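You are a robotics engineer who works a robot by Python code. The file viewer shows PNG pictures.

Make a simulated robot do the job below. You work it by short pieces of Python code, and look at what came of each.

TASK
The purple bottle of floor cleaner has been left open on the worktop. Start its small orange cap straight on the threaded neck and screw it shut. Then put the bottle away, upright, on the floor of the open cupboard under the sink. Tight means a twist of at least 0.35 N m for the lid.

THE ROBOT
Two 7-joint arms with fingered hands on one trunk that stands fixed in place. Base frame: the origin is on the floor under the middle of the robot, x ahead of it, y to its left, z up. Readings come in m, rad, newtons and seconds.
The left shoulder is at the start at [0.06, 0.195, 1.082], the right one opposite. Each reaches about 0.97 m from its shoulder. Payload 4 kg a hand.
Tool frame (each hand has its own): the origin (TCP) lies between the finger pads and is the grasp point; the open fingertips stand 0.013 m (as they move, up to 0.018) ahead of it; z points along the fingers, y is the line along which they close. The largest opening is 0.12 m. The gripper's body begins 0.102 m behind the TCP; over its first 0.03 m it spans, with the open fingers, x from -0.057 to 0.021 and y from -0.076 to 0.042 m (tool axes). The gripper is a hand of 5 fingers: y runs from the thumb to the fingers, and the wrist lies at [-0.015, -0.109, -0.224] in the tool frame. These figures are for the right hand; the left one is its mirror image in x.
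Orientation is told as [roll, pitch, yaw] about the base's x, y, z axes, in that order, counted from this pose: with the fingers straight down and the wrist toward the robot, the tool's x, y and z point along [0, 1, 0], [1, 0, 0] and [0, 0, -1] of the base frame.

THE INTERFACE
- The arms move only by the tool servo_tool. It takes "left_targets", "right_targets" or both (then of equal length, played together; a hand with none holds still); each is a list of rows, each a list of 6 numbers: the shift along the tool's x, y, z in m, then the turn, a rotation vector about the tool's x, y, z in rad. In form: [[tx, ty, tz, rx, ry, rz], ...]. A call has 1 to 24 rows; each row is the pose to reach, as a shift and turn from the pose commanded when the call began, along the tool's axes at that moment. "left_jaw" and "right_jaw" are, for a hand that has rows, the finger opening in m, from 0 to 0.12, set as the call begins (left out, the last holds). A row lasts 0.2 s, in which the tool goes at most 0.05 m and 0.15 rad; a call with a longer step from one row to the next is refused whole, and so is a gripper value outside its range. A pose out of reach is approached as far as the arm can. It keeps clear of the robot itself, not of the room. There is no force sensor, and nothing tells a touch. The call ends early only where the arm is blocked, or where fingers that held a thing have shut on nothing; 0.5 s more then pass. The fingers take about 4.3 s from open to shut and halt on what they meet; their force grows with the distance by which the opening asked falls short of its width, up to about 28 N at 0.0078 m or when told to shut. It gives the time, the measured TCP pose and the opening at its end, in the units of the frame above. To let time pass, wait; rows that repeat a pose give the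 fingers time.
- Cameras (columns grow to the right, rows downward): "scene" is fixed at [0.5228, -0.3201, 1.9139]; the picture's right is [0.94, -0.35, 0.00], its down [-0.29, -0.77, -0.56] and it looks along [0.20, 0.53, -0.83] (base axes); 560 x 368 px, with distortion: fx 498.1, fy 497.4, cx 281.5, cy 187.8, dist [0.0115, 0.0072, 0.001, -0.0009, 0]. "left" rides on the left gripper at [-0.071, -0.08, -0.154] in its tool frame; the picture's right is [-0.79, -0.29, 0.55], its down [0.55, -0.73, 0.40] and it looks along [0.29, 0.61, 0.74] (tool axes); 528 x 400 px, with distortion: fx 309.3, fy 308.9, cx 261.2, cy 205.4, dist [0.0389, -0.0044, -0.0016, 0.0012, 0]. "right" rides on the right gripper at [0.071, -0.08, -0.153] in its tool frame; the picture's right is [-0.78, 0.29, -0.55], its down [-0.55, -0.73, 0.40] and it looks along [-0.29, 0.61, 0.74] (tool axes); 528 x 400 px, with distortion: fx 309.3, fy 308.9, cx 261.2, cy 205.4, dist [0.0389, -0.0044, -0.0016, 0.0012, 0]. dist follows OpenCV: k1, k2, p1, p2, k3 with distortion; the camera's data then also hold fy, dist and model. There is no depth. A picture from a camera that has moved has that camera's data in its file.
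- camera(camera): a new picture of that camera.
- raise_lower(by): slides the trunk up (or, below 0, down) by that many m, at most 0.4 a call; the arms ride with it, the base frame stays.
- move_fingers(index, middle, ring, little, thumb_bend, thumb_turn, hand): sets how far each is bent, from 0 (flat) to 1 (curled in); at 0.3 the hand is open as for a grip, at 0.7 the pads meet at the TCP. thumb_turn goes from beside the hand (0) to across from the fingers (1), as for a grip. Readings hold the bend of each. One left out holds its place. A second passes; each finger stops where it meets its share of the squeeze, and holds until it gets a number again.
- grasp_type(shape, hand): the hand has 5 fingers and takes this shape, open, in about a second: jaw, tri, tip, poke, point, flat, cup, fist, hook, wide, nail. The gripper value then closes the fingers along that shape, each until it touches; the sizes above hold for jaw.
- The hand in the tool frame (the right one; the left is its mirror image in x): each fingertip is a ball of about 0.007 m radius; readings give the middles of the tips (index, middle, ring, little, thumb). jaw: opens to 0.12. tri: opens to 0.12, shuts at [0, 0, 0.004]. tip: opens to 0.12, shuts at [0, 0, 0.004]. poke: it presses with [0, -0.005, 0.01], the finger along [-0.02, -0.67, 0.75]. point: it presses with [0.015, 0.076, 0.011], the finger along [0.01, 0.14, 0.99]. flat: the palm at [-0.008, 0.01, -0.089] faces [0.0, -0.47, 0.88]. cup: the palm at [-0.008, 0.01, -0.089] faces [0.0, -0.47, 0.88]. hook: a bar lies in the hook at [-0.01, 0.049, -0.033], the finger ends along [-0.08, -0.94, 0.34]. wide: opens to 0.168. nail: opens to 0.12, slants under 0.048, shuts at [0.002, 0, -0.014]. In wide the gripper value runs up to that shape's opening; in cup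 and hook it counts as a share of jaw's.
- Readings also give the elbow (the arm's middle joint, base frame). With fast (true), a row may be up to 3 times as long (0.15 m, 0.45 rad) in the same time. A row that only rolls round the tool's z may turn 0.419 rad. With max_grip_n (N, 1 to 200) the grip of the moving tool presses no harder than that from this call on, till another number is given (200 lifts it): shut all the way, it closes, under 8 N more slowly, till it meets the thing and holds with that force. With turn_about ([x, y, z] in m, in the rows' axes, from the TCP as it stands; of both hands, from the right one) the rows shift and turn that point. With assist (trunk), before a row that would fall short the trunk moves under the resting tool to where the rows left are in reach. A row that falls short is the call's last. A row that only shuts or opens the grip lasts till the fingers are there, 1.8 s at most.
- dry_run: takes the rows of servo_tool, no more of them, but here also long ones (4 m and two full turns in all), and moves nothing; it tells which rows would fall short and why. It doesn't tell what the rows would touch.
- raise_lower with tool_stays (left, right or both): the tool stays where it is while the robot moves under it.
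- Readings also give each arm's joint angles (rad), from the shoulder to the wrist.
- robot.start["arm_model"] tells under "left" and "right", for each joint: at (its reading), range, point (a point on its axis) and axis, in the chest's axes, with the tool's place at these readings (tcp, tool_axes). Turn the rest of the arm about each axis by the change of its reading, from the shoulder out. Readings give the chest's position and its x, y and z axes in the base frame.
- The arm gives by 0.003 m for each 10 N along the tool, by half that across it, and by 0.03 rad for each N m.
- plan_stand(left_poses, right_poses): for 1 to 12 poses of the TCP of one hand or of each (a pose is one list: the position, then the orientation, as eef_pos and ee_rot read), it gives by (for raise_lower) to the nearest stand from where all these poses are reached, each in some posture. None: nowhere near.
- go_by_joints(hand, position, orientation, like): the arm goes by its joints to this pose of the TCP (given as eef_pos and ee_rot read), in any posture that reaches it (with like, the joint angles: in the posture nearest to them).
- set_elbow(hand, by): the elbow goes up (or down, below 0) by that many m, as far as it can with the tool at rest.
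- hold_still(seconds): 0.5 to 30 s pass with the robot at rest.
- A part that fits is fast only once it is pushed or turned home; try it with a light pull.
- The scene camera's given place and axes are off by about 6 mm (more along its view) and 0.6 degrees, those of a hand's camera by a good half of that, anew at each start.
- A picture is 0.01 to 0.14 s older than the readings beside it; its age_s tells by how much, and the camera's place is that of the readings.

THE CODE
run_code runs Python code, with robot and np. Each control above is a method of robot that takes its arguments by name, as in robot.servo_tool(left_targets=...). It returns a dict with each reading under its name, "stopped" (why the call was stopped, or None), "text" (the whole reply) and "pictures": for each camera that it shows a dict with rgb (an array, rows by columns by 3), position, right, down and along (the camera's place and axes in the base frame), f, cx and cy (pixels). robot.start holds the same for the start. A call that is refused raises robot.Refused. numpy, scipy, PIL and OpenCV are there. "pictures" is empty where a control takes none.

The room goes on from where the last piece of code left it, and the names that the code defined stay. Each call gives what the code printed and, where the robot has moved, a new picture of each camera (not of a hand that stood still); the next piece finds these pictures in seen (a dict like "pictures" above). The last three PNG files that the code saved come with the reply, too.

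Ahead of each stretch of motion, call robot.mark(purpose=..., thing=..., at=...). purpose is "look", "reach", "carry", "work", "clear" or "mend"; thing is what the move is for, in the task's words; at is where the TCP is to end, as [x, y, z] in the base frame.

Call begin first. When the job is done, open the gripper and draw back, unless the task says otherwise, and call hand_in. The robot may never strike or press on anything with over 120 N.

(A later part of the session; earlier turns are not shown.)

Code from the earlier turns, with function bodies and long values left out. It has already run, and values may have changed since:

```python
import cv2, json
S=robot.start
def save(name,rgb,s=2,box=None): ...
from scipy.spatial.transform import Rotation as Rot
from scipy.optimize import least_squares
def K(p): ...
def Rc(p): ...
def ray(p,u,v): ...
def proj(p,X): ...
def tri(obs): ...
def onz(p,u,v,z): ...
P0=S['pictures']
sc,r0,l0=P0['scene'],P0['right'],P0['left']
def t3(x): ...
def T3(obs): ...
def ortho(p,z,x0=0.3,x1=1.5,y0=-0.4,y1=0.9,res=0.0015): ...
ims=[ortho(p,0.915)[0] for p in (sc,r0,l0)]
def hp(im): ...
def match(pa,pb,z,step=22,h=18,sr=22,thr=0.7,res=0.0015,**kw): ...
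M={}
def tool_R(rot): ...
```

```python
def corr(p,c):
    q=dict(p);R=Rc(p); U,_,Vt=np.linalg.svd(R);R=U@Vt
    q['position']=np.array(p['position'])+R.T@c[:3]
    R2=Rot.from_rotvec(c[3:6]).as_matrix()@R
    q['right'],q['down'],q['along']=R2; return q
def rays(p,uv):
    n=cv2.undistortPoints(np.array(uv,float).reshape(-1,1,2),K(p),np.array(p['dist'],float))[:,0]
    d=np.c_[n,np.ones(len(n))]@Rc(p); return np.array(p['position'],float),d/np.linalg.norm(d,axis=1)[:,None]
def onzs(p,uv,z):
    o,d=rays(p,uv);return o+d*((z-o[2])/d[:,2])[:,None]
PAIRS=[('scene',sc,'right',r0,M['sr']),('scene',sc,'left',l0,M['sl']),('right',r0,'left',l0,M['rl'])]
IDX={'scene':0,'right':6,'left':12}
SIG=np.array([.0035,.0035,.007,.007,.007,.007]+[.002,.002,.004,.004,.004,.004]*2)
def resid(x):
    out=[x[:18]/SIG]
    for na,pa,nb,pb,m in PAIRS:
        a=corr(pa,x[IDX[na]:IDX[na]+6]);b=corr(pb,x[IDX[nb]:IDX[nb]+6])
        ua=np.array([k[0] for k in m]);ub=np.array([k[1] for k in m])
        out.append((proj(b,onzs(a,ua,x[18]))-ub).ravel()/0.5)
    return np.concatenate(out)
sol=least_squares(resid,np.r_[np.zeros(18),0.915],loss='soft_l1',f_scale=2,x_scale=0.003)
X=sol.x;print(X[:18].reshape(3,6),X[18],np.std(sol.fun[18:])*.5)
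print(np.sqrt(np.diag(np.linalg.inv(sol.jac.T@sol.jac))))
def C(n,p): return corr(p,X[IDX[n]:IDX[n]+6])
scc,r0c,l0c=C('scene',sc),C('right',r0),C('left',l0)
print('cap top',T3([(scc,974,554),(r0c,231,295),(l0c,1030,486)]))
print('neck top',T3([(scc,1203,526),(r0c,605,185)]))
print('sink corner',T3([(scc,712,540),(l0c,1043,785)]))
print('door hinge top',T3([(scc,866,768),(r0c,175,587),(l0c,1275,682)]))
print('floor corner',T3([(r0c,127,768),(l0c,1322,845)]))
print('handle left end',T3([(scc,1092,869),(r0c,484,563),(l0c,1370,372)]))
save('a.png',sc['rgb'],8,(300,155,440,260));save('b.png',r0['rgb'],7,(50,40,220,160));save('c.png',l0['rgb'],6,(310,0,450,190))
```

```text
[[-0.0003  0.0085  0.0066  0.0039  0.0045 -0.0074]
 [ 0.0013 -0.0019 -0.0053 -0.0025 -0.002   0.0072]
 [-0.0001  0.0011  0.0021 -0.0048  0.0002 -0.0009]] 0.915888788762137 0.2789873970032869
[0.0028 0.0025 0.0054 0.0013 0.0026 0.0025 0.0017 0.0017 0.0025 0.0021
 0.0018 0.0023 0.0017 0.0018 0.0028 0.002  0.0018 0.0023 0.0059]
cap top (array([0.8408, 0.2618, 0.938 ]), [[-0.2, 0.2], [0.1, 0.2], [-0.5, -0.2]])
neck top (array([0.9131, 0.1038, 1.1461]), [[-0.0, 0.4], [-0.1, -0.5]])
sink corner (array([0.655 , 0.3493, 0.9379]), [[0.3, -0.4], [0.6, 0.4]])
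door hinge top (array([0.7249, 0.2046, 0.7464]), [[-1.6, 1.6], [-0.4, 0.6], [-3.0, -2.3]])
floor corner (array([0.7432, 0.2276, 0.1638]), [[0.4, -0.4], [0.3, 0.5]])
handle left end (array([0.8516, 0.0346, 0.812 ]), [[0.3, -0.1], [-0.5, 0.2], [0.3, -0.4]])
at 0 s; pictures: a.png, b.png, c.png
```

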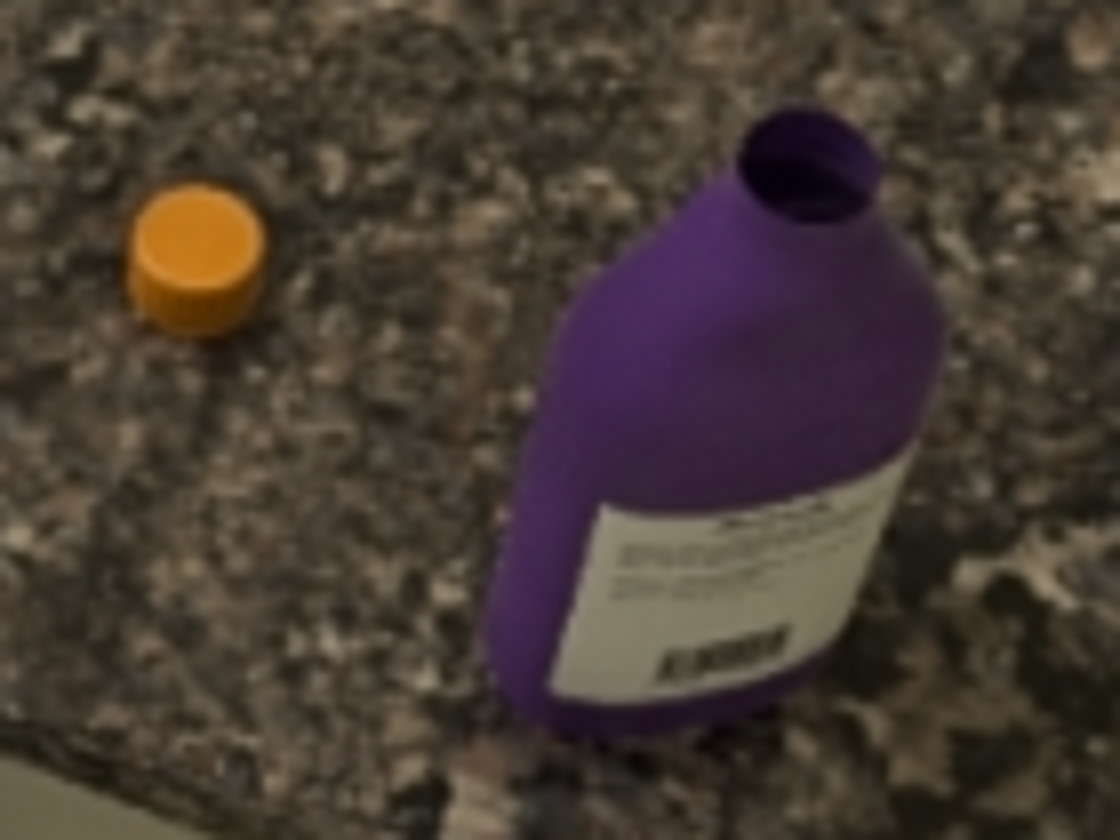

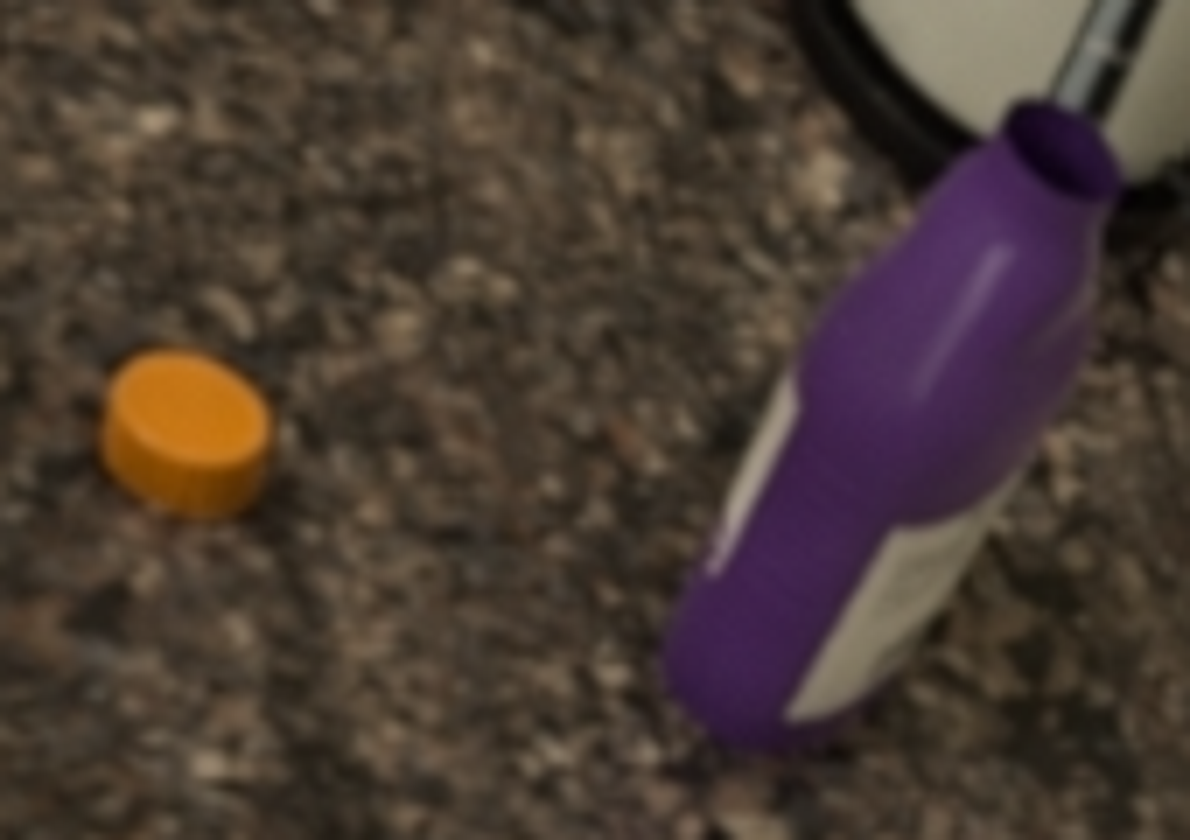

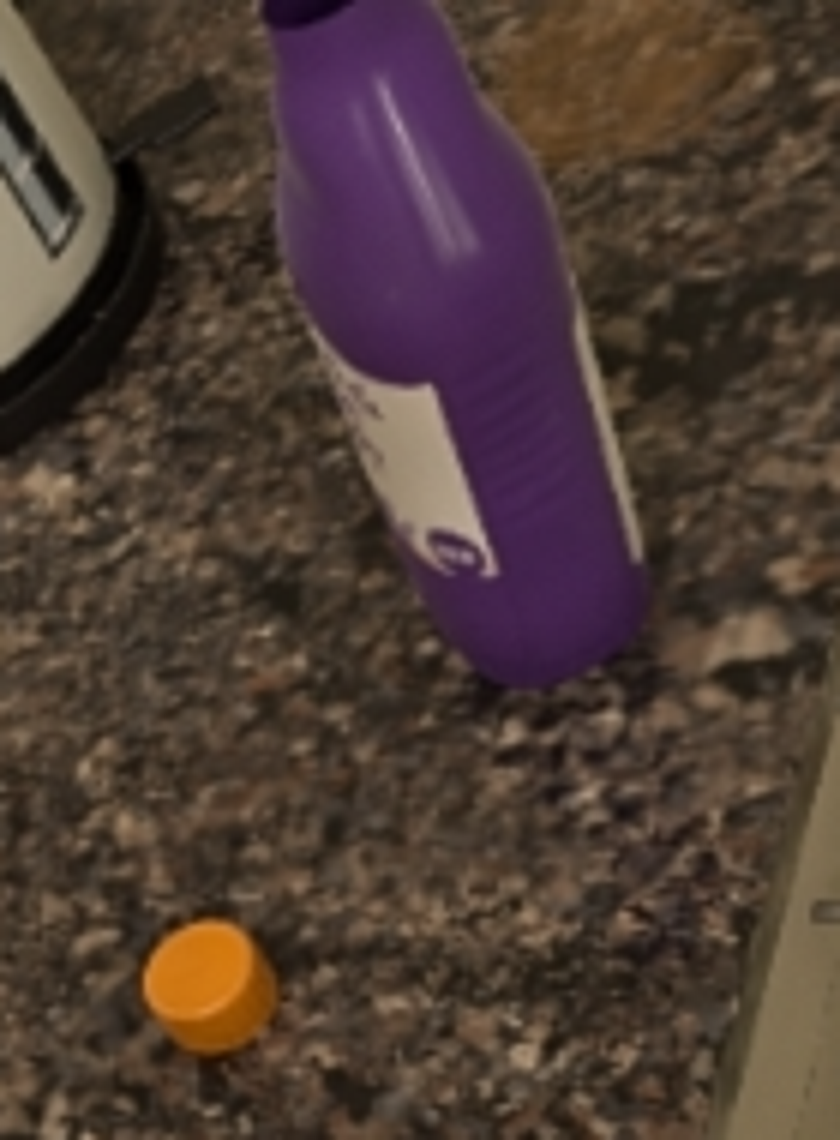

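```python
def up(p,box,s=6):
    x0,y0,x1,y1=box
    return cv2.resize(p['rgb'][y0:y1,x0:x1],None,fx=s,fy=s,interpolation=cv2.INTER_CUBIC).astype('f4')
def contour(mask,box,s=6):
    cs,_=cv2.findContours(mask.astype('u1'),cv2.RETR_EXTERNAL,cv2.CHAIN_APPROX_NONE)
    c=max(cs,key=cv2.contourArea)[:,0,:].astype(float)
    return (c+0.5)/s-0.5+box[:2]
def capcont(p,box):
    im=up(p,box);v=im[...,0]-im[...,2]; return contour(v>75,box)[::3]
th=np.linspace(0,2*np.pi,72,endpoint=False)
def cyl_hull(p,c,r,z0,z1):
    W=np.r_[np.c_[c[0]+r*np.cos(th),c[1]+r*np.sin(th),np.full(72,z0)],np.c_[c[0]+r*np.cos(th),c[1]+r*np.sin(th),np.full(72,z1)]]
    return proj(p,W)
from scipy.spatial import ConvexHull
def hull_dist(uv,pts):
    e=ConvexHull(uv).equations; return (pts@e[:,:2].T+e[:,2]).max(1)
cc=[(scc,capcont(sc,(305,170,345,205))),(r0c,capcont(r0,(55,80,100,125))),(l0c,capcont(l0,(325,145,365,185)))]
s=least_squares(lambda x:np.concatenate([hull_dist(cyl_hull(p,x[:2],x[2],x[3],x[4]),c) for p,c in cc]),[.84,.262,.02,.916,.938],x_scale=.001)
print('cap',s.x,s.fun.std())
# bottle: hand-picked outline points of the body
def cv_(pts,s,o): return (np.array(pts,float)+.5)/s-.5+o
print('label A top',tri([(scc,*cv_((603,503),8,(300,155))),(r0c,*cv_((893,528),7,(50,40))),(l0c,*cv_((576,320),6,(310,0)))]))
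print('label A bot',tri([(scc,*cv_((550,692),8,(300,155))),(r0c,*cv_((785,718),7,(50,40))),(l0c,*cv_((632,562),6,(310,0)))]))
print('label B top',tri([(r0c,*cv_((800,405),7,(50,40))),(l0c,*cv_((435,383),6,(310,0)))]))
print('label B bot',tri([(r0c,*cv_((718,577),7,(50,40))),(l0c,*cv_((497,575),6,(310,0)))]))
bo=[(scc,cv_([(540,400),(515,480),(495,570),(483,640),(495,690),(530,725),(590,741),(660,736),(740,715),(800,685),(840,630),(880,535),(915,440)],8,(300,155))),
(r0c,cv_([(770,410),(735,490),(700,565),(670,625),(666,680),(700,730),(760,755),(820,742),(880,700),(940,615),(1000,520)],7,(50,40))),
(l0c,cv_([(325,375),(370,470),(420,575),(455,650),(490,680),(530,688),(590,670),(635,630),(648,590),(630,495),(600,380)],6,(310,0)))]
def sup(x,z):
    cx,cy,a,b,yaw,n=x
    u=a*np.sign(np.cos(th))*np.abs(np.cos(th))**(2/n);v=b*np.sign(np.sin(th))*np.abs(np.sin(th))**(2/n)
    return np.c_[cx+u*np.cos(yaw)-v*np.sin(yaw),cy+u*np.sin(yaw)+v*np.cos(yaw),np.full(72,z)]
s=least_squares(lambda x:np.concatenate([hull_dist(proj(p,np.r_[sup(x,.918),sup(x,1.09)]),c) for p,c in bo]+[(x[:2]-[.9131,.1038])/0.002]),[.913,.104,.048,.028,0,2.3],x_scale=[.001]*4+[.02,.1])
print('bottle',s.x,np.degrees(s.x[4]),s.fun.std()); BX=s.x
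for n,p,box,sc_ in (('a',scc,(300,155,440,260),8),('b',r0c,(50,40,220,160),7),('c',l0c,(310,0,450,190),6)):
    im=np.clip(up(p,box,sc_),0,255).astype('u1')
    for z in (.918,.98,1.04,1.07):
        cv2.polylines(im,[((proj(p,sup(BX,z))-box[:2]+.5)*sc_).astype('i4')],True,(0,255,0),1)
    cv2.polylines(im,[((proj(p,sup([.9131,.1038,.017,.017,0,2],1.146))-box[:2]+.5)*sc_).astype('i4')],True,(0,255,0),1)
    save(n+'.png',im,1)
```

```text
cap [0.8401 0.2619 0.019  0.9183 0.9407] 0.3991729570276479
label A top (array([0.868 , 0.0879, 1.0443]), [[-0.3, 0.1], [0.5, -0.0], [-0.3, 0.4]])
label A bot (array([0.8694, 0.088 , 0.9449]), [[0.2, -0.4], [0.3, -0.2], [0.6, 0.6]])
label B top (array([0.8697, 0.1249, 1.0573]), [[-0.2, 0.4], [-0.3, -0.4]])
label B bot (array([0.873 , 0.1249, 0.9754]), [[-0.1, 0.2], [-0.2, -0.2]])
bottle [ 0.9136  0.1032  0.0487  0.0309 -0.1573  2.3794] -9.013530484987477 0.5793235660939373
at 0 s; pictures: a.png, b.png, c.png
```

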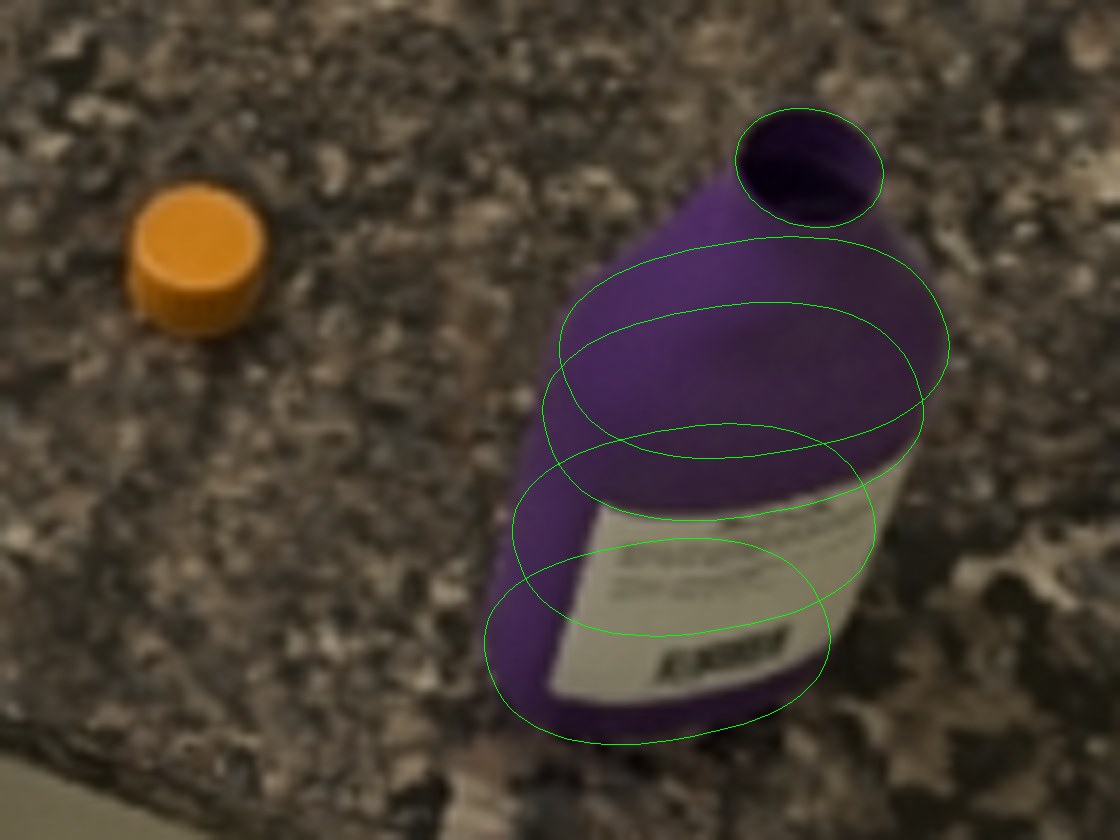

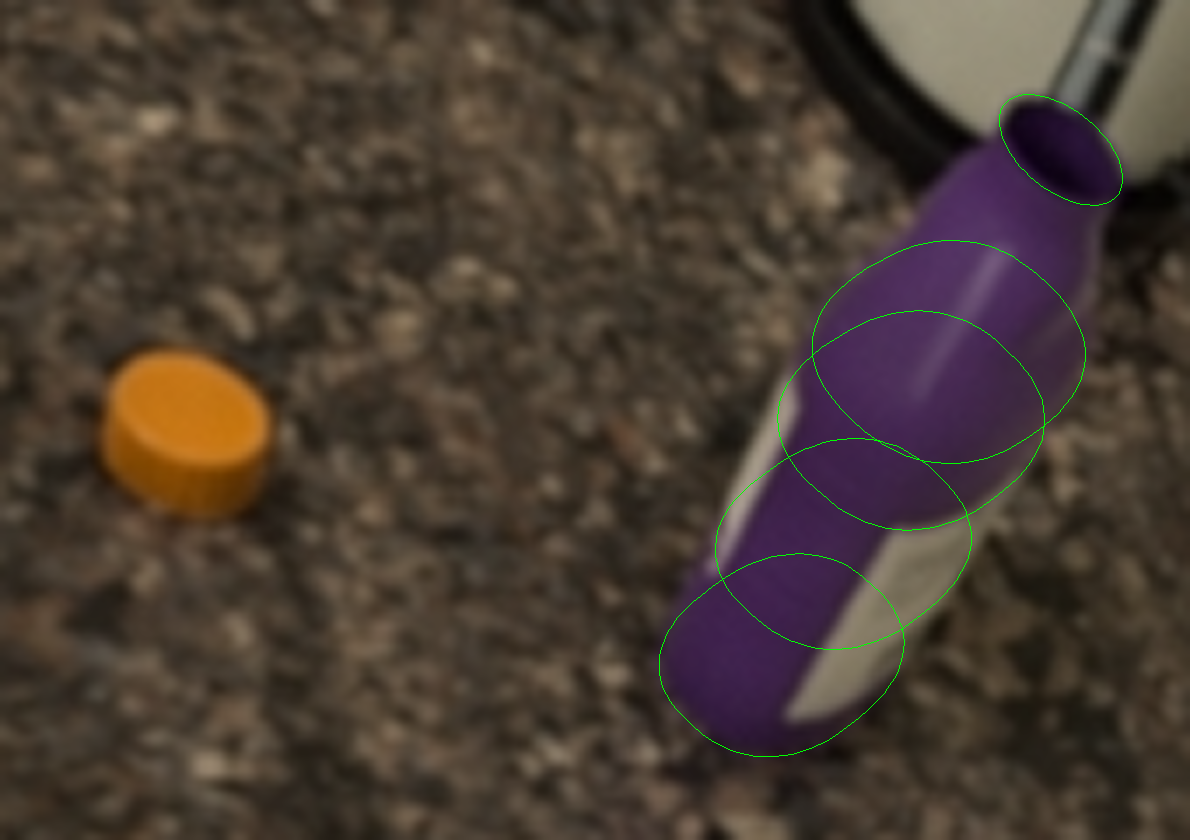

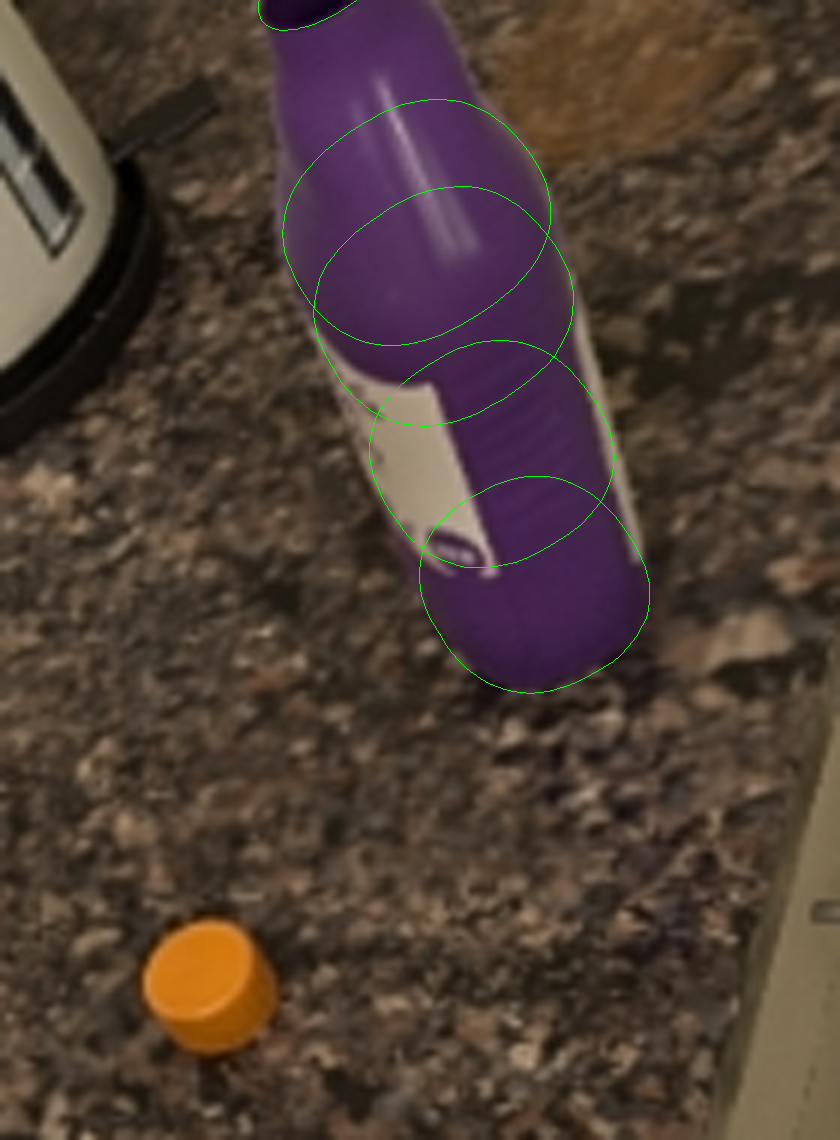

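```python
ZT=0.916
def Z3(p,u,v,z): return onz(p,t3(u),t3(v),z)
E=np.array([Z3(l0c,1422,20,ZT),Z3(l0c,1290,520,ZT),Z3(l0c,1222,800,ZT),Z3(l0c,1130,1190,ZT),Z3(r0c,0,540,ZT),Z3(r0c,400,518,ZT),Z3(r0c,800,490,ZT),Z3(scc,880,722,ZT),Z3(scc,1650,1030,ZT),Z3(scc,20,385,ZT)])
print(E)
c=E[:,:2].mean(0);_,_,Vt=np.linalg.svd(E[:,:2]-c);U=Vt[0]*np.sign(Vt[0][1]);N=np.array([U[1],-U[0]]);print(U,N,np.degrees(np.arctan2(N[1],N[0])),(E[:,:2]@N))
def un(X): X=np.array(X);return np.array([X[:2]@U,X[:2]@N,X[2]])
def W(u,n,z): return np.r_[u*U+n*N,z]
print('floor corner',un([0.7432,0.2276,0.1638]))
for z in (0.12,0.14,0.16,0.18):
    print(z,'floor edge',[un(Z3(p,u,v,z))[:2] for p,u,v in ((scc,780,936),(scc,480,805),(r0c,0,793),(r0c,127,768),(l0c,1322,845),(l0c,1255,1195))])
for z in (0.72,0.75,0.78,0.8):
    print(z,'door top',[un(Z3(p,u,v,z))[:2] for p,u,v in ((scc,853,770),(scc,872,772),(scc,720,1100),(r0c,160,588),(r0c,325,1136),(r0c,350,1125),(l0c,1270,686),(l0c,1580,718))])
for z in (0.1,.14,0.16):print('door bottom',un(Z3(r0c,227,1132,z)),'left door bottom',un(Z3(scc,250,785,z)),un(Z3(scc,145,915,z)))
for z in (0.78,.88):print('left top',un(Z3(scc,15,400,z)),un(Z3(scc,15,455,z)))
print('sink',[un(Z3(scc,u,v,ZT+.01)) for u,v in ((203,350),(712,545),(950,165))],un(Z3(l0c,1048,785,ZT+.01)))
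print('drain',T3([(scc,616,375),(l0c,742,1102)]),un(T3([(scc,616,375),(l0c,742,1102)])[0]))
print('bottle',un([.913,.104,0]),'cap',un([.84,.262,0]),'shoulders',un([.06,.195,0]),un([.06,-.195,0]))
print('glass',Z3(scc,1085,320,ZT),'kettle',Z3(scc,1460,490,ZT),'tap',Z3(scc,690,120,ZT))
save('a.png',sc['rgb'],6,(0,110,200,368));save('b.png',sc['rgb'],6,(130,180,330,368))
```

```text
[[ 0.9913 -0.1024  0.916 ]
 [ 0.7296  0.1567  0.916 ]
 [ 0.6094  0.2746  0.916 ]
 [ 0.4708  0.4122  0.916 ]
 [ 0.6306  0.2456  0.916 ]
 [ 0.7805  0.0973  0.916 ]
 [ 1.0518 -0.1648  0.916 ]
 [ 0.7231  0.1612  0.916 ]
 [ 1.1107 -0.2287  0.916 ]
 [ 0.147   0.7356  0.916 ]]
[-0.7085  0.7057] [0.7057 0.7085] 45.11129964728433 [0.627  0.6259 0.6246 0.6243 0.619  0.6198 0.6255 0.6246 0.6219 0.6249]
floor corner [-0.3659  0.6857  0.1638]
0.12 floor edge [array([-0.2441,  0.6935]), array([0.1881, 0.6937]), array([-0.2488,  0.6954]), array([-0.3677,  0.6964]), array([-0.3756,  0.6935]), array([0.0282, 0.6883])]
0.14 floor edge [array([-0.2481,  0.6873]), array([0.1793, 0.6874]), array([-0.249,  0.69 ]), array([-0.3662,  0.6909]), array([-0.3718,  0.6906]), array([0.0259, 0.6854])]
0.16 floor edge [array([-0.2521,  0.6811]), array([0.1705, 0.6812]), array([-0.2492,  0.6845]), array([-0.3647,  0.6854]), array([-0.3681,  0.6876]), array([0.0235, 0.6825])]
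0.18 floor edge [array([-0.256 ,  0.6749]), array([0.1617, 0.675 ]), array([-0.2493,  0.6791]), array([-0.3632,  0.68  ]), array([-0.3644,  0.6847]), array([0.0212, 0.6797])]
0.72 door top [array([-0.3564,  0.668 ]), array([-0.3723,  0.673 ]), array([-0.3772,  0.3711]), array([-0.3643,  0.6699]), array([-0.3918,  0.2461]), array([-0.4078,  0.2458]), array([-0.3703,  0.6583]), array([-0.3808,  0.4889])]
0.75 door top [array([-0.3625,  0.6546]), array([-0.378 ,  0.6594]), array([-0.3828,  0.3652]), array([-0.3604,  0.6565]), array([-0.3869,  0.2487]), array([-0.4023,  0.2484]), array([-0.3604,  0.6517]), array([-0.3704,  0.4893])]
0.78 door top [array([-0.3686,  0.6412]), array([-0.3837,  0.6459]), array([-0.3883,  0.3593]), array([-0.3566,  0.6431]), array([-0.382 ,  0.2513]), array([-0.3968,  0.251 ]), array([-0.3504,  0.6451]), array([-0.36  ,  0.4897])]
0.8 door top [array([-0.3727,  0.6322]), array([-0.3875,  0.6369]), array([-0.3921,  0.3554]), array([-0.354 ,  0.6342]), array([-0.3787,  0.253 ]), array([-0.3932,  0.2527]), array([-0.3438,  0.6407]), array([-0.3531,  0.49  ])]
door bottom [-0.3977  0.2434  0.1   ] left door bottom [0.4909 0.6013 0.1   ] [0.5008 0.4012 0.1   ]
door bottom [-0.3939  0.2454  0.14  ] left door bottom [0.4667 0.5911 0.14  ] [0.4764 0.3954 0.14  ]
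door bottom [-0.392   0.2464  0.16  ] left door bottom [0.4547 0.586  0.16  ] [0.4642 0.3925 0.16  ]
left top [0.5455 0.6746 0.78  ] [0.4979 0.6207 0.78  ]
left top [0.4438 0.627  0.88  ] [0.4005 0.5779 0.88  ]
sink [array([0.2869, 0.7163, 0.926 ]), array([-0.215 ,  0.7111,  0.926 ]), array([-0.2214,  1.2013,  0.926 ])] [-0.2208  0.7131  0.926 ]
drain (array([0.6573, 0.7803, 0.6671]), [[-0.6, 1.1], [-1.3, -0.9]]) [0.085  1.0168 0.6671]
bottle [-0.5734  0.718   0.    ] cap [-0.4102  0.7784  0.    ] shoulders [0.0951 0.1805 0.    ] [-0.1801 -0.0958  0.    ]
glass [1.0426 0.4734 0.916 ] kettle [1.2463 0.1916 0.916 ] tap [0.7935 0.8597 0.916 ]
at 0 s; pictures: a.png, b.png
```

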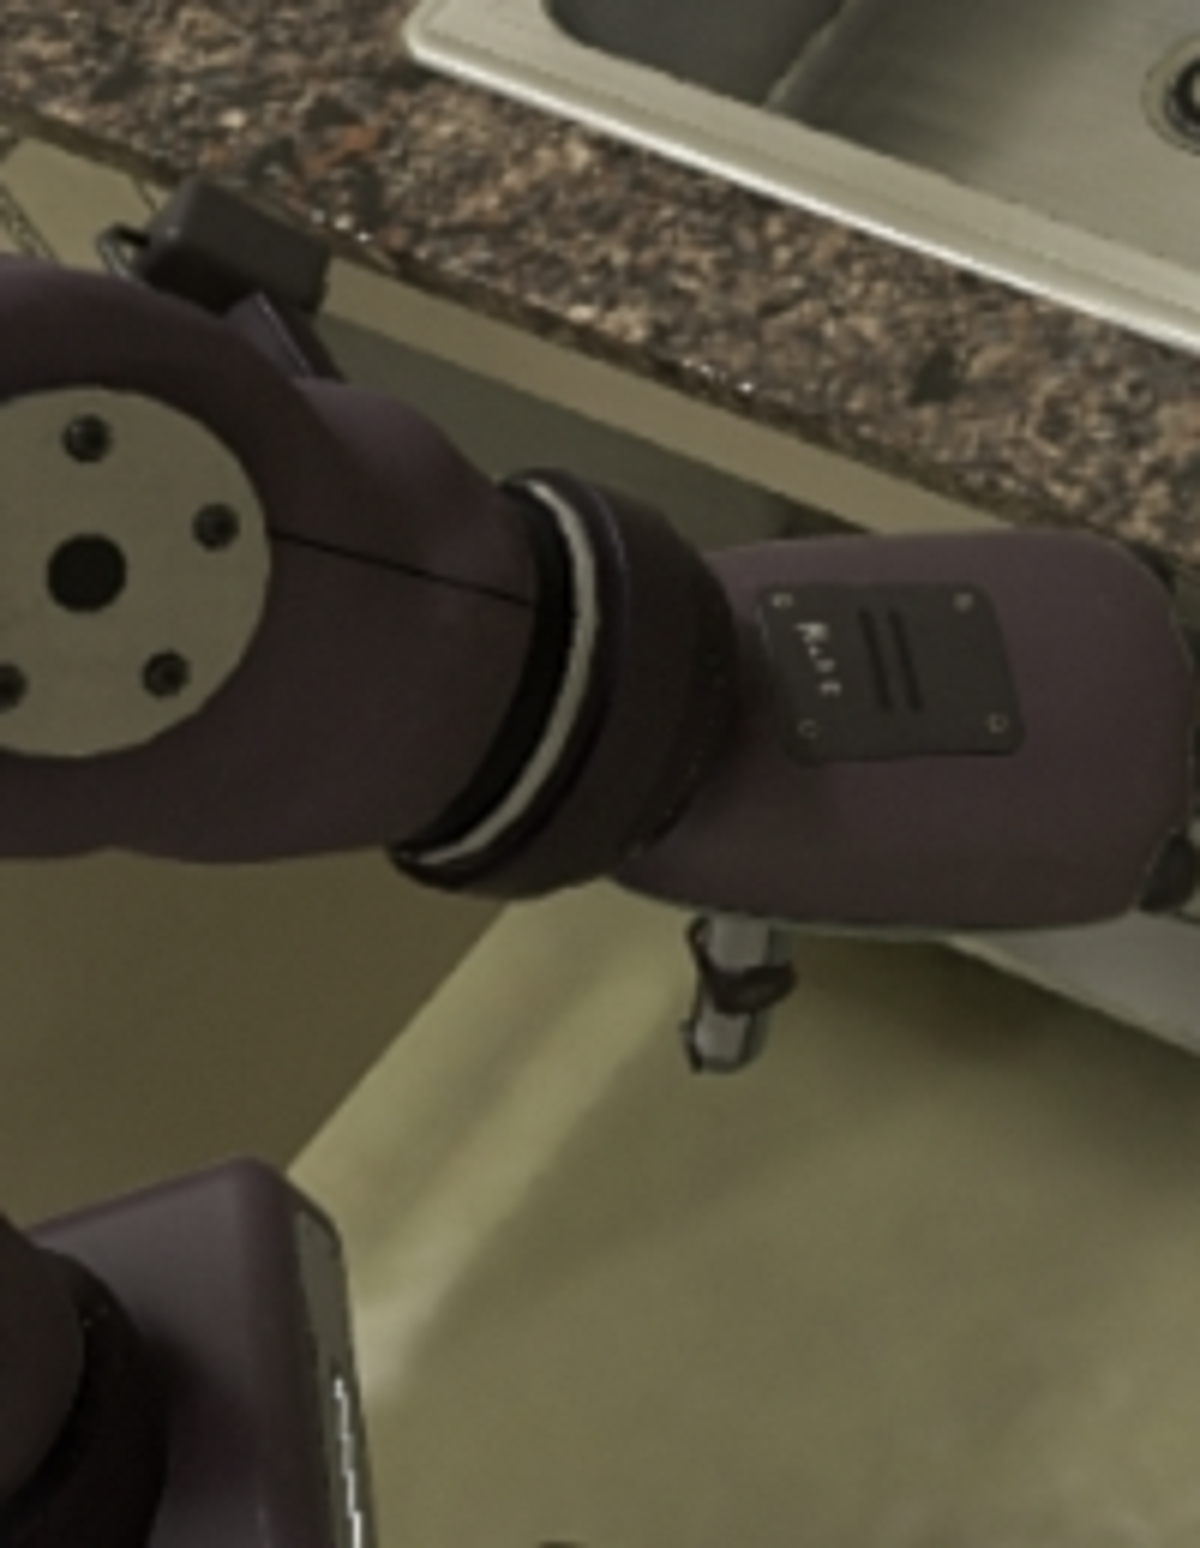

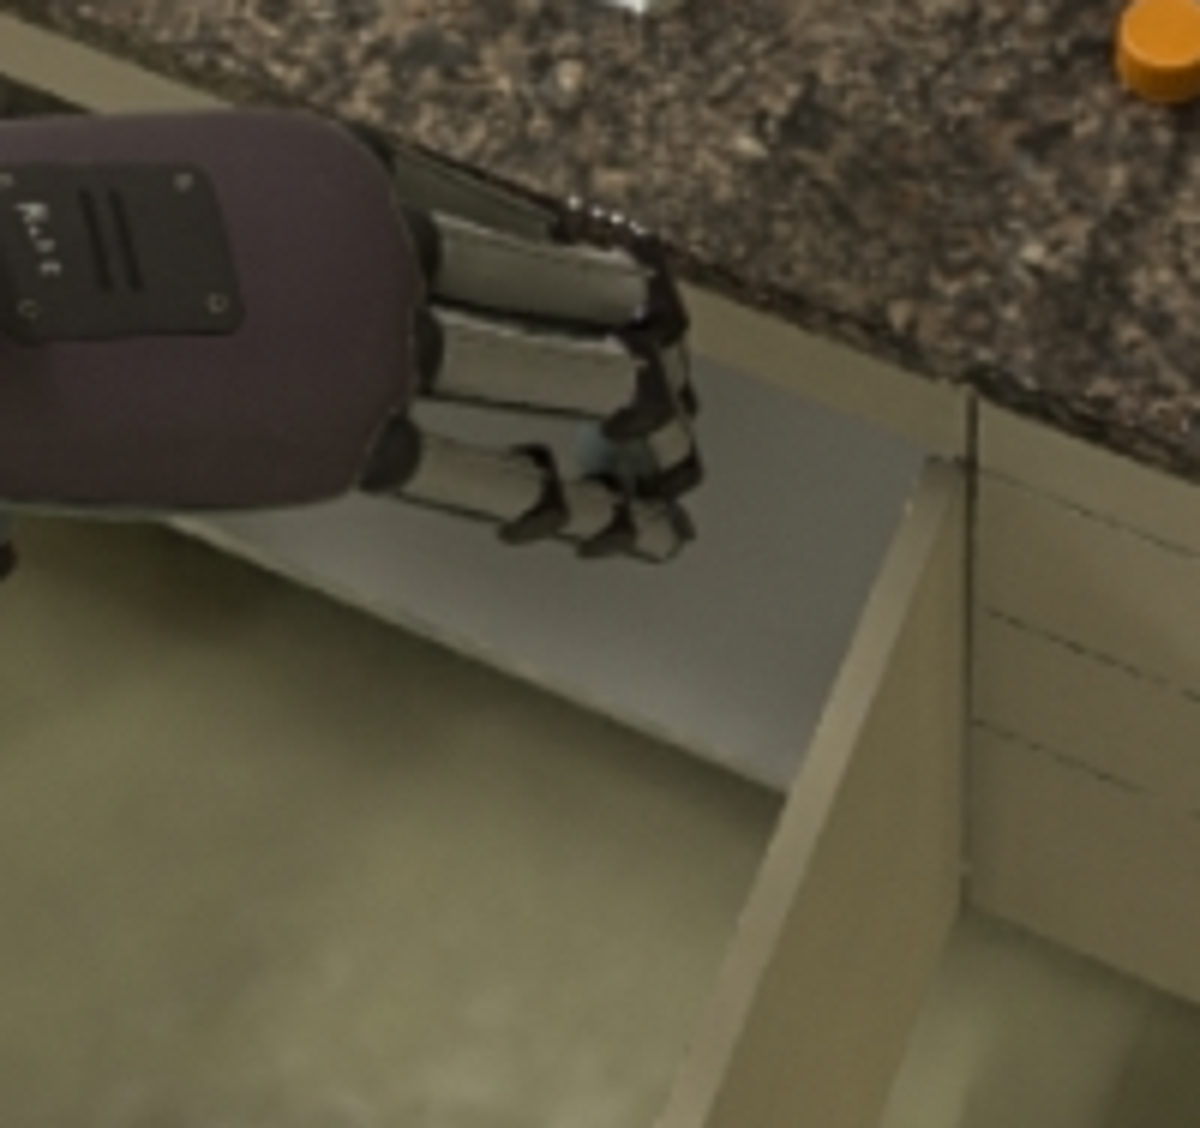

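```python
from scipy.spatial.transform import Slerp
from scipy.interpolate import CubicSpline
AM=S['arm_model']
def fk(h,q,chest=None):
    m=AM[h];R=np.eye(3);t=np.zeros(3);pts=[];axs=[]
    for i in range(7):
        p=R@np.array(m['point'][i])+t;a=R@np.array(m['axis'][i]);a/=np.linalg.norm(a);pts.append(p);axs.append(a)
        Q=Rot.from_rotvec(a*(q[i]-m['at'][i])).as_matrix();R=Q@R;t=Q@(t-p)+p
    c=np.array(S['chest position'] if chest is None else chest)
    return R@np.array(m['tcp'])+t+c,R@np.array(m['tool_axes']).T,np.array(pts)+c,np.array(axs)
def ik(h,q,p,R,chest=None,it=60):
    q=np.array(q,float);rg=np.array(AM[h]['range'])
    for _ in range(it):
        P,Q,pts,ax=fk(h,q,chest);e=np.r_[p-P,0.3*Rot.from_matrix(R@Q.T).as_rotvec()]
        if np.linalg.norm(e)<1e-4:break
        J=np.r_[np.cross(ax,P-pts).T,0.3*ax.T];dq=J.T@np.linalg.solve(J@J.T+2e-4*np.eye(6),e)
        q=np.clip(q+dq*min(1,0.2/np.abs(dq).max()),rg[:,0]+.02,rg[:,1]-.02)
    return q,np.linalg.norm(e)
def Rz(d): return Rot.from_euler('z',d,degrees=True).as_matrix()
def Rdown(yaw): return tool_R([0,0,np.radians(yaw)])
def Rside(yaw,pitch=10): return Rz(yaw)@Rot.from_euler('y',pitch,degrees=True).as_matrix()@np.array([[0,0,1],[0,-1,0],[1,0,0.]]).T
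CMD={h:[np.array(S[h+'_eef_pos']),tool_R([0,0,0])] for h in('left','right')}
LAST=S
def ease(n,a=0.3):
    t=(np.arange(2000)+.5)/2000;v=np.sin(np.pi/2*np.minimum(1,np.minimum(t,1-t)/a))**1.0;s=np.r_[0,np.cumsum(v)];s/=s[-1]
    return np.interp(np.arange(1,n+1)/n,np.linspace(0,1,2001),s)
def path(start,wps,n,a=0.3):
    ps=[start[0]]+[np.array(w[0],float) for w in wps];Rs=Rot.from_matrix([start[1]]+[w[1] for w in wps])
    d=[max(np.linalg.norm(ps[i+1]-ps[i])/0.05,(Rs[i+1]*Rs[i].inv()).magnitude()/0.15,1e-4) for i in range(len(wps))]
    k=np.r_[0,np.cumsum(d)];k/=k[-1];s=np.clip(ease(n,a),0,1)
    from scipy.interpolate import PchipInterpolator
    return list(zip(PchipInterpolator(k,np.array(ps))(s),Slerp(k,Rs)(s).as_matrix()))
def rows(h,poses):
    p0,R0=CMD[h];return [np.r_[R0.T@(p-p0),Rot.from_matrix(R0.T@R).as_rotvec()].tolist() for p,R in poses]
def steps(start,poses):
    a=[start]+list(poses)
    return max(np.linalg.norm(a[i+1][0]-a[i][0]) for i in range(len(poses))),max(Rot.from_matrix(a[i+1][1]@a[i][1].T).magnitude() for i in range(len(poses)))
def simu(h,q,poses,chest=None,every=4):
    for i,(p,R) in enumerate(poses):
        q,e=ik(h,q,p,R,chest)
        if i%every==every-1 or e>1e-3:
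            pts=fk(h,q,chest)[2];print(i,np.round(q,2),'err %.4f'%e,'elb',np.round(pts[3],2),'wr',np.round(pts[5],2))
    return q
BOT=np.array([.9133,.1035,1.04]);CAP=np.array([.8403,.2619,ZT+.018])
Rg=Rside(14);pre=BOT-0.13*np.array([1,0,0])+[0,0,.02]
pa=path(CMD['right'],[(pre,Rg)],24);q=simu('right',S['right_joint angles'],pa)
pb=path(pa[-1],[(BOT,Rg)],8);q=simu('right',q,pb)
SP=W(-0.28,0.69,1.04);print(SP)
pc=path(pb[-1],[(SP,Rside(45))],8);q=simu('right',q,pc)
for yaw in (8,10,12,14):
    print(yaw,robot.dry_run(right_targets=rows('right',[(pre,Rside(yaw)),(BOT,Rside(yaw)),(SP,Rside(45))]))['text'])
print('left')
pa=path(CMD['left'],[(CAP+[0,0,.1],Rdown(0)),(CAP,Rdown(0))],16);q=simu('left',S['left_joint angles'],pa)
top=np.r_[SP[:2],1.16]
pb=path(pa[-1],[(top,Rdown(80))],16);q=simu('left',q,pb)
q=simu('left',q,[(top,Rdown(y)) for y in range(80,-100,-10)],every=2)
print(robot.dry_run(left_targets=rows('left',[(CAP+[0,0,.1],Rdown(0)),(CAP,Rdown(0))]))['text'])
```

```text
3 [-0.7   0.11  0.15  1.59 -0.79  1.22  1.05] err 0.0000 elb [ 0.11 -0.26  1.43] wr [ 0.39 -0.05  1.54]
7 [-0.68  0.11  0.07  1.88 -1.11  0.87  1.66] err 0.0000 elb [ 0.12 -0.27  1.42] wr [ 0.4  -0.03  1.45]
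11 [-0.65  0.25 -0.04  2.05 -1.73  0.75  2.59] err 0.0000 elb [ 0.16 -0.24  1.42] wr [0.43 0.   1.34]
13 [-0.55  0.38  0.02  2.05 -1.98  0.85  2.98] err 0.0038 elb [ 0.2  -0.22  1.41] wr [0.44 0.03 1.28]
14 [-0.01  0.58  0.67  2.02 -2.15  1.17  2.98] err 0.0082 elb [ 0.28 -0.27  1.35] wr [0.45 0.04 1.25]
15 [ 0.17  0.85  0.95  1.96 -2.34  1.44  2.98] err 0.0001 elb [ 0.34 -0.28  1.28] wr [0.46 0.06 1.23]
19 [ 0.17  1.46  1.12  1.63 -2.84  1.74  2.98] err 0.0329 elb [ 0.41 -0.23  1.1 ] wr [0.52 0.12 1.12]
20 [ 0.14  1.51  1.11  1.56 -2.84  1.74  2.98] err 0.0611 elb [ 0.41 -0.21  1.08] wr [0.53 0.13 1.11]
21 [ 0.12  1.54  1.11  1.5  -2.84  1.74  2.98] err 0.0815 elb [ 0.41 -0.2   1.07] wr [0.54 0.14 1.09]
22 [ 0.1   1.57  1.1   1.47 -2.84  1.74  2.98] err 0.0937 elb [ 0.41 -0.19  1.07] wr [0.54 0.15 1.09]
23 [ 0.1   1.57  1.1   1.45 -2.84  1.74  2.98] err 0.0979 elb [ 0.41 -0.19  1.07] wr [0.54 0.15 1.08]
0 [ 0.09  1.58  1.1   1.43 -2.84  1.72  2.98] err 0.0968 elb [ 0.41 -0.19  1.07] wr [0.55 0.15 1.08]
1 [ 0.07  1.58  1.09  1.35 -2.84  1.66  2.98] err 0.0937 elb [ 0.41 -0.18  1.07] wr [0.57 0.15 1.08]
2 [ 0.05  1.59  1.08  1.26 -2.84  1.6   2.98] err 0.0894 elb [ 0.41 -0.17  1.06] wr [0.59 0.15 1.08]
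3 [ 0.01  1.61  1.07  1.15 -2.84  1.52  2.98] err 0.0843 elb [ 0.41 -0.16  1.06] wr [0.61 0.15 1.07]
4 [-0.03  1.62  1.05  1.02 -2.84  1.44  2.98] err 0.0781 elb [ 0.41 -0.14  1.06] wr [0.63 0.15 1.07]
5 [-0.08  1.65  1.04  0.87 -2.84  1.36  2.98] err 0.0704 elb [ 0.41 -0.12  1.06] wr [0.65 0.15 1.07]
6 [-0.15  1.68  1.02  0.71 -2.84  1.27  2.98] err 0.0622 elb [ 0.4  -0.1   1.06] wr [0.67 0.15 1.06]
7 [-0.18  1.7   1.02  0.63 -2.84  1.22  2.98] err 0.0582 elb [ 0.4  -0.09  1.05] wr [0.67 0.15 1.06]
[0.6853 0.2912 1.04  ]
0 [-0.13  1.67  1.02  0.76 -2.84  1.27  2.98] err 0.0647 elb [ 0.4  -0.1   1.06] wr [0.66 0.15 1.06]
1 [-0.06  1.64  1.04  0.98 -2.84  1.34  2.98] err 0.0764 elb [ 0.41 -0.13  1.06] wr [0.63 0.16 1.06]
2 [-0.01  1.62  1.05  1.17 -2.84  1.39  2.98] err 0.0864 elb [ 0.41 -0.15  1.06] wr [0.59 0.17 1.06]
3 [ 0.02  1.61  1.05  1.32 -2.84  1.41  2.98] err 0.0938 elb [ 0.41 -0.16  1.06] wr [0.56 0.17 1.06]
4 [ 0.03  1.61  1.06  1.43 -2.84  1.43  2.98] err 0.0996 elb [ 0.41 -0.16  1.06] wr [0.52 0.18 1.06]
5 [ 0.03  1.61  1.06  1.52 -2.84  1.43  2.98] err 0.1041 elb [ 0.41 -0.16  1.06] wr [0.49 0.19 1.06]
6 [ 0.02  1.62  1.06  1.58 -2.84  1.43  2.98] err 0.1071 elb [ 0.41 -0.16  1.06] wr [0.47 0.2  1.06]
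7 [ 0.01  1.62  1.06  1.6  -2.84  1.43  2.98] err 0.1081 elb [ 0.41 -0.16  1.06] wr [0.46 0.2  1.06]
8 right hand would fall short: row 1, 2, 3 (row 1: joint 5, 7 at its end (1 is at the shoulder); short by 0.046 m and 0.209 rad; another posture of the arm reaches the last pose; with assist the robot looks for a place from which the rows are in reach)
right fingertips at the last pose, as now bent (base frame): [[0.735, 0.248, 1.046], [0.733, 0.246, 1.03], [0.728, 0.24, 1.014], [0.715, 0.225, 1.002], [0.638, 0.34, 1.041]]
10 right hand would fall short: row 1, 2, 3 (row 1: joint 5, 7 at its end (1 is at the shoulder); short by 0.046 m and 0.209 rad; another posture of the arm reaches the last pose; with assist the robot looks for a place from which the rows are in reach)
right fingertips at the last pose, as now bent (base frame): [[0.735, 0.248, 1.046], [0.733, 0.246, 1.03], [0.728, 0.24, 1.014], [0.715, 0.225, 1.002], [0.638, 0.34, 1.041]]
12 right hand would fall short: row 1, 2, 3 (row 1: joint 5, 7 at its end (1 is at the shoulder); short by 0.046 m and 0.192 rad; another posture of the arm reaches the last pose; with assist the robot looks for a place from which the rows are in reach)
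right fingertips at the last pose, as now bent (base frame): [[0.735, 0.248, 1.046], [0.733, 0.246, 1.03], [0.728, 0.24, 1.014], [0.715, 0.225, 1.002], [0.638, 0.34, 1.041]]
14 right hand would fall short: row 1, 2, 3 (row 1: joint 5, 7 at its end (1 is at the shoulder); short by 0.046 m and 0.192 rad; another posture of the arm reaches the last pose; with assist the robot looks for a place from which the rows are in reach)
right fingertips at the last pose, as now bent (base frame): [[0.735, 0.248, 1.046], [0.733, 0.246, 1.03], [0.728, 0.24, 1.014], [0.715, 0.225, 1.002], [0.638, 0.34, 1.041]]
left
3 [ 0.07  0.23  0.29  1.3  -0.54  1.05  0.21] err 0.0001 elb [0.18 0.31 1.4 ] wr [0.53 0.32 1.48]
7 [ 0.02  0.73  0.3   0.85 -0.67  1.02  0.22] err 0.0000 elb [0.32 0.27 1.31] wr [0.68 0.29 1.38]
11 [ 0.05  0.94  0.26  0.82 -0.71  0.83  0.26] err 0.0000 elb [0.37 0.26 1.25] wr [0.73 0.28 1.25]
15 [ 0.08  0.98  0.17  0.99 -0.74  0.61  0.35] err 0.0001 elb [0.37 0.27 1.23] wr [0.73 0.28 1.16]
3 [-0.09  0.84 -0.08  1.18 -0.77  0.6   0.73] err 0.0000 elb [0.35 0.24 1.28] wr [0.7  0.25 1.2 ]
7 [-0.33  0.72 -0.33  1.3  -0.8   0.82  1.2 ] err 0.0000 elb [0.31 0.21 1.33] wr [0.67 0.22 1.27]
11 [-0.46  0.68 -0.43  1.23 -0.75  1.2   1.49] err 0.0000 elb [0.29 0.19 1.35] wr [0.65 0.19 1.34]
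15 [-0.5   0.69 -0.46  1.12 -0.71  1.44  1.62] err 0.0000 elb [0.29 0.18 1.35] wr [0.65 0.19 1.38]
1 [-0.51  0.61 -0.45  1.23 -0.75  1.31  1.52] err 0.0000 elb [0.27 0.19 1.37] wr [0.63 0.19 1.38]
3 [-0.5   0.48 -0.41  1.4  -0.8   1.08  1.27] err 0.0000 elb [0.24 0.22 1.39] wr [0.6  0.22 1.38]
5 [-0.42  0.39 -0.32  1.47 -0.75  0.89  0.94] err 0.0001 elb [0.22 0.25 1.4 ] wr [0.58 0.25 1.38]
7 [-0.27  0.35 -0.18  1.45 -0.57  0.79  0.47] err 0.0000 elb [0.21 0.27 1.39] wr [0.58 0.29 1.38]
9 [-0.07  0.36  0.01  1.34 -0.31  0.83 -0.07] err 0.0000 elb [0.22 0.29 1.38] wr [0.58 0.32 1.38]
11 [ 0.09  0.43  0.18  1.16 -0.11  1.01 -0.54] err 0.0000 elb [0.24 0.31 1.37] wr [0.6  0.36 1.38]
13 [ 0.19  0.56  0.32  0.93 -0.03  1.27 -0.89] err 0.0001 elb [0.27 0.32 1.34] wr [0.63 0.38 1.38]
15 [ 0.19  0.76  0.45  0.56 -0.07  1.63 -1.16] err 0.0000 elb [0.32 0.31 1.29] wr [0.66 0.4  1.38]
17 [ 0.17  1.08  2.04  0.23 -1.56  1.99 -1.31] err 0.0394 elb [0.36 0.27 1.25] wr [0.68 0.4  1.38]
every row is in reach
left fingertips at the last pose, as now bent (base frame): [[0.905, 0.254, 0.929], [0.905, 0.271, 0.929], [0.906, 0.288, 0.934], [0.907, 0.303, 0.952], [0.771, 0.26, 0.932]]
at 0 s; pictures: scene
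```

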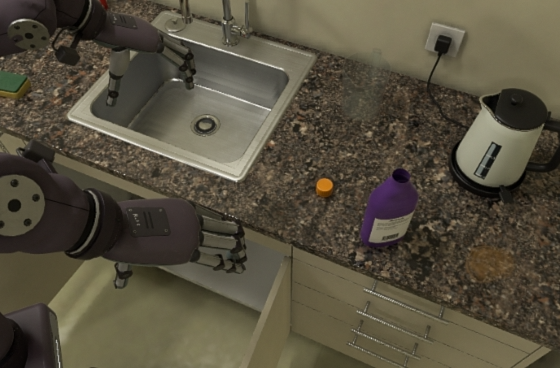

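```python
LOG=[]
def meas(r,h): return np.array(r[h+'_eef_pos']),tool_R(r[h+'_ee_rot'])
def rep(r,hs=('left','right')):
    global LAST;LAST=r;LOG.append(r)
    print('t',r['time'],'stopped',r['stopped'],'chest',r['chest position'])
    for h in hs:
        p,R=meas(r,h);print(h,p,'dpos',p-CMD[h][0],'drot',Rot.from_matrix(R@CMD[h][1].T).as_rotvec(),'w',r[h+'_width'],'\n  q',r[h+'_joint angles'],'elbow',r[h+'_elbow'],'\n  tips',r[h+'_fingertips'],r[h+'_bend'])
def go(left=None,right=None,**kw):
    a={}
    if left:a['left_targets']=rows('left',left)
    if right:a['right_targets']=rows('right',right)
    r=robot.servo_tool(**a,**kw)
    hs=[]
    for h,P in(('left',left),('right',right)):
        if P: CMD[h]=[np.array(P[-1][0]),np.array(P[-1][1])];hs.append(h)
    rep(r,hs)
    if r['stopped']:print(r['text'])
    return r
robot.mark(purpose='reach',thing='small orange cap',at=CAP.tolist())
r=robot.grasp_type(shape='tri',hand='left');rep(r,['left'])
pa=path(CMD['left'],[([.78,.275,1.10],Rdown(0)),(CAP+[0,0,.055],Rdown(0))],16);print(steps(CMD['left'],pa))
r=go(left=pa,left_jaw=0.066);print(r['text'])
```

```text
t 0.9 stopped None chest [0.0012, 0.0007, 1.0825]
left [0.5224 0.3332 1.296 ] dpos [-0.0001  0.0003  0.    ] drot [-0.003  0.002  0.   ] w 0.1202 
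  q [0.103, -0.093, 0.264, 1.531, -0.4, 1.107, 0.12] elbow [0.0634, 0.3058, 1.4178] 
  tips [[-0.009, 0.0667, 0.0046], [0.0083, 0.0671, 0.0047], [0.0225, -0.011, -0.0588], [0.0386, -0.0116, -0.067], [0.0001, -0.0666, 0.0005]] [0.3, 0.3, 0.92, 0.93, 0.3, 0.97]
(np.float64(0.03753276729917919), 0.0)
t 5.3 stopped None chest [0.0021, 0.0003, 1.0816]
left [0.8406 0.259  0.9878] dpos [ 0.0003 -0.0029 -0.0012] drot [-0.001  0.002  0.   ] w 0.0657 
  q [0.051, 0.927, 0.192, 0.935, -0.7, 0.717, 0.298] elbow [0.3663, 0.2651, 1.2535] 
  tips [[-0.0096, 0.0405, 0.0051], [0.009, 0.0387, 0.0042], [0.0241, -0.0096, -0.0662], [0.0369, -0.0116, -0.0745], [0.0006, -0.0413, 0.0035]] [0.48, 0.48, 0.95, 0.96, 0.48, 1.0]
time: 5.3
left_eef_pos: [0.8406, 0.259, 0.9878]
left_ee_rot: [-0.001, 0.002, 0.0]
left_width: 0.0657
left_shape: tri
left_bend: [0.48, 0.48, 0.95, 0.96, 0.48, 1.0]
left_fingertips: [[-0.0096, 0.0405, 0.0051], [0.009, 0.0387, 0.0042], [0.0241, -0.0096, -0.0662], [0.0369, -0.0116, -0.0745], [0.0006, -0.0413, 0.0035]]
left_joint angles: [0.051, 0.927, 0.192, 0.935, -0.7, 0.717, 0.298]
left_elbow: [0.3663, 0.2651, 1.2535]
right_eef_pos: [0.4884, -0.036, 1.3586]
right_ee_rot: [-0.001, 0.002, 0.0]
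right_width: 0.1196
right_shape: jaw
right_bend: [0.3, 0.3, 0.3, 0.3, 0.3, 0.97]
right_fingertips: [[0.0063, 0.0675, 0.0044], [-0.0113, 0.067, 0.0051], [-0.0283, 0.0687, 0.0002], [-0.0423, 0.0689, -0.0181], [0.0001, -0.0673, 0.0017]]
right_joint angles: [-0.719, 0.134, 0.187, 1.447, -0.733, 1.408, 0.848]
right_elbow: [0.1197, -0.2544, 1.4248]
left joints allow a turn about the tool's z of: [0.524, -0.873]
trunk travel left (down, up): [-0.504, 0.086]
chest position: [0.0021, 0.0003, 1.0816]
chest axes: [[1.0, 0.0, -0.0022], [0.0, 1.0, -0.0004], [0.0022, 0.0004, 1.0]]
at 5 s; pictures: scene, left
```

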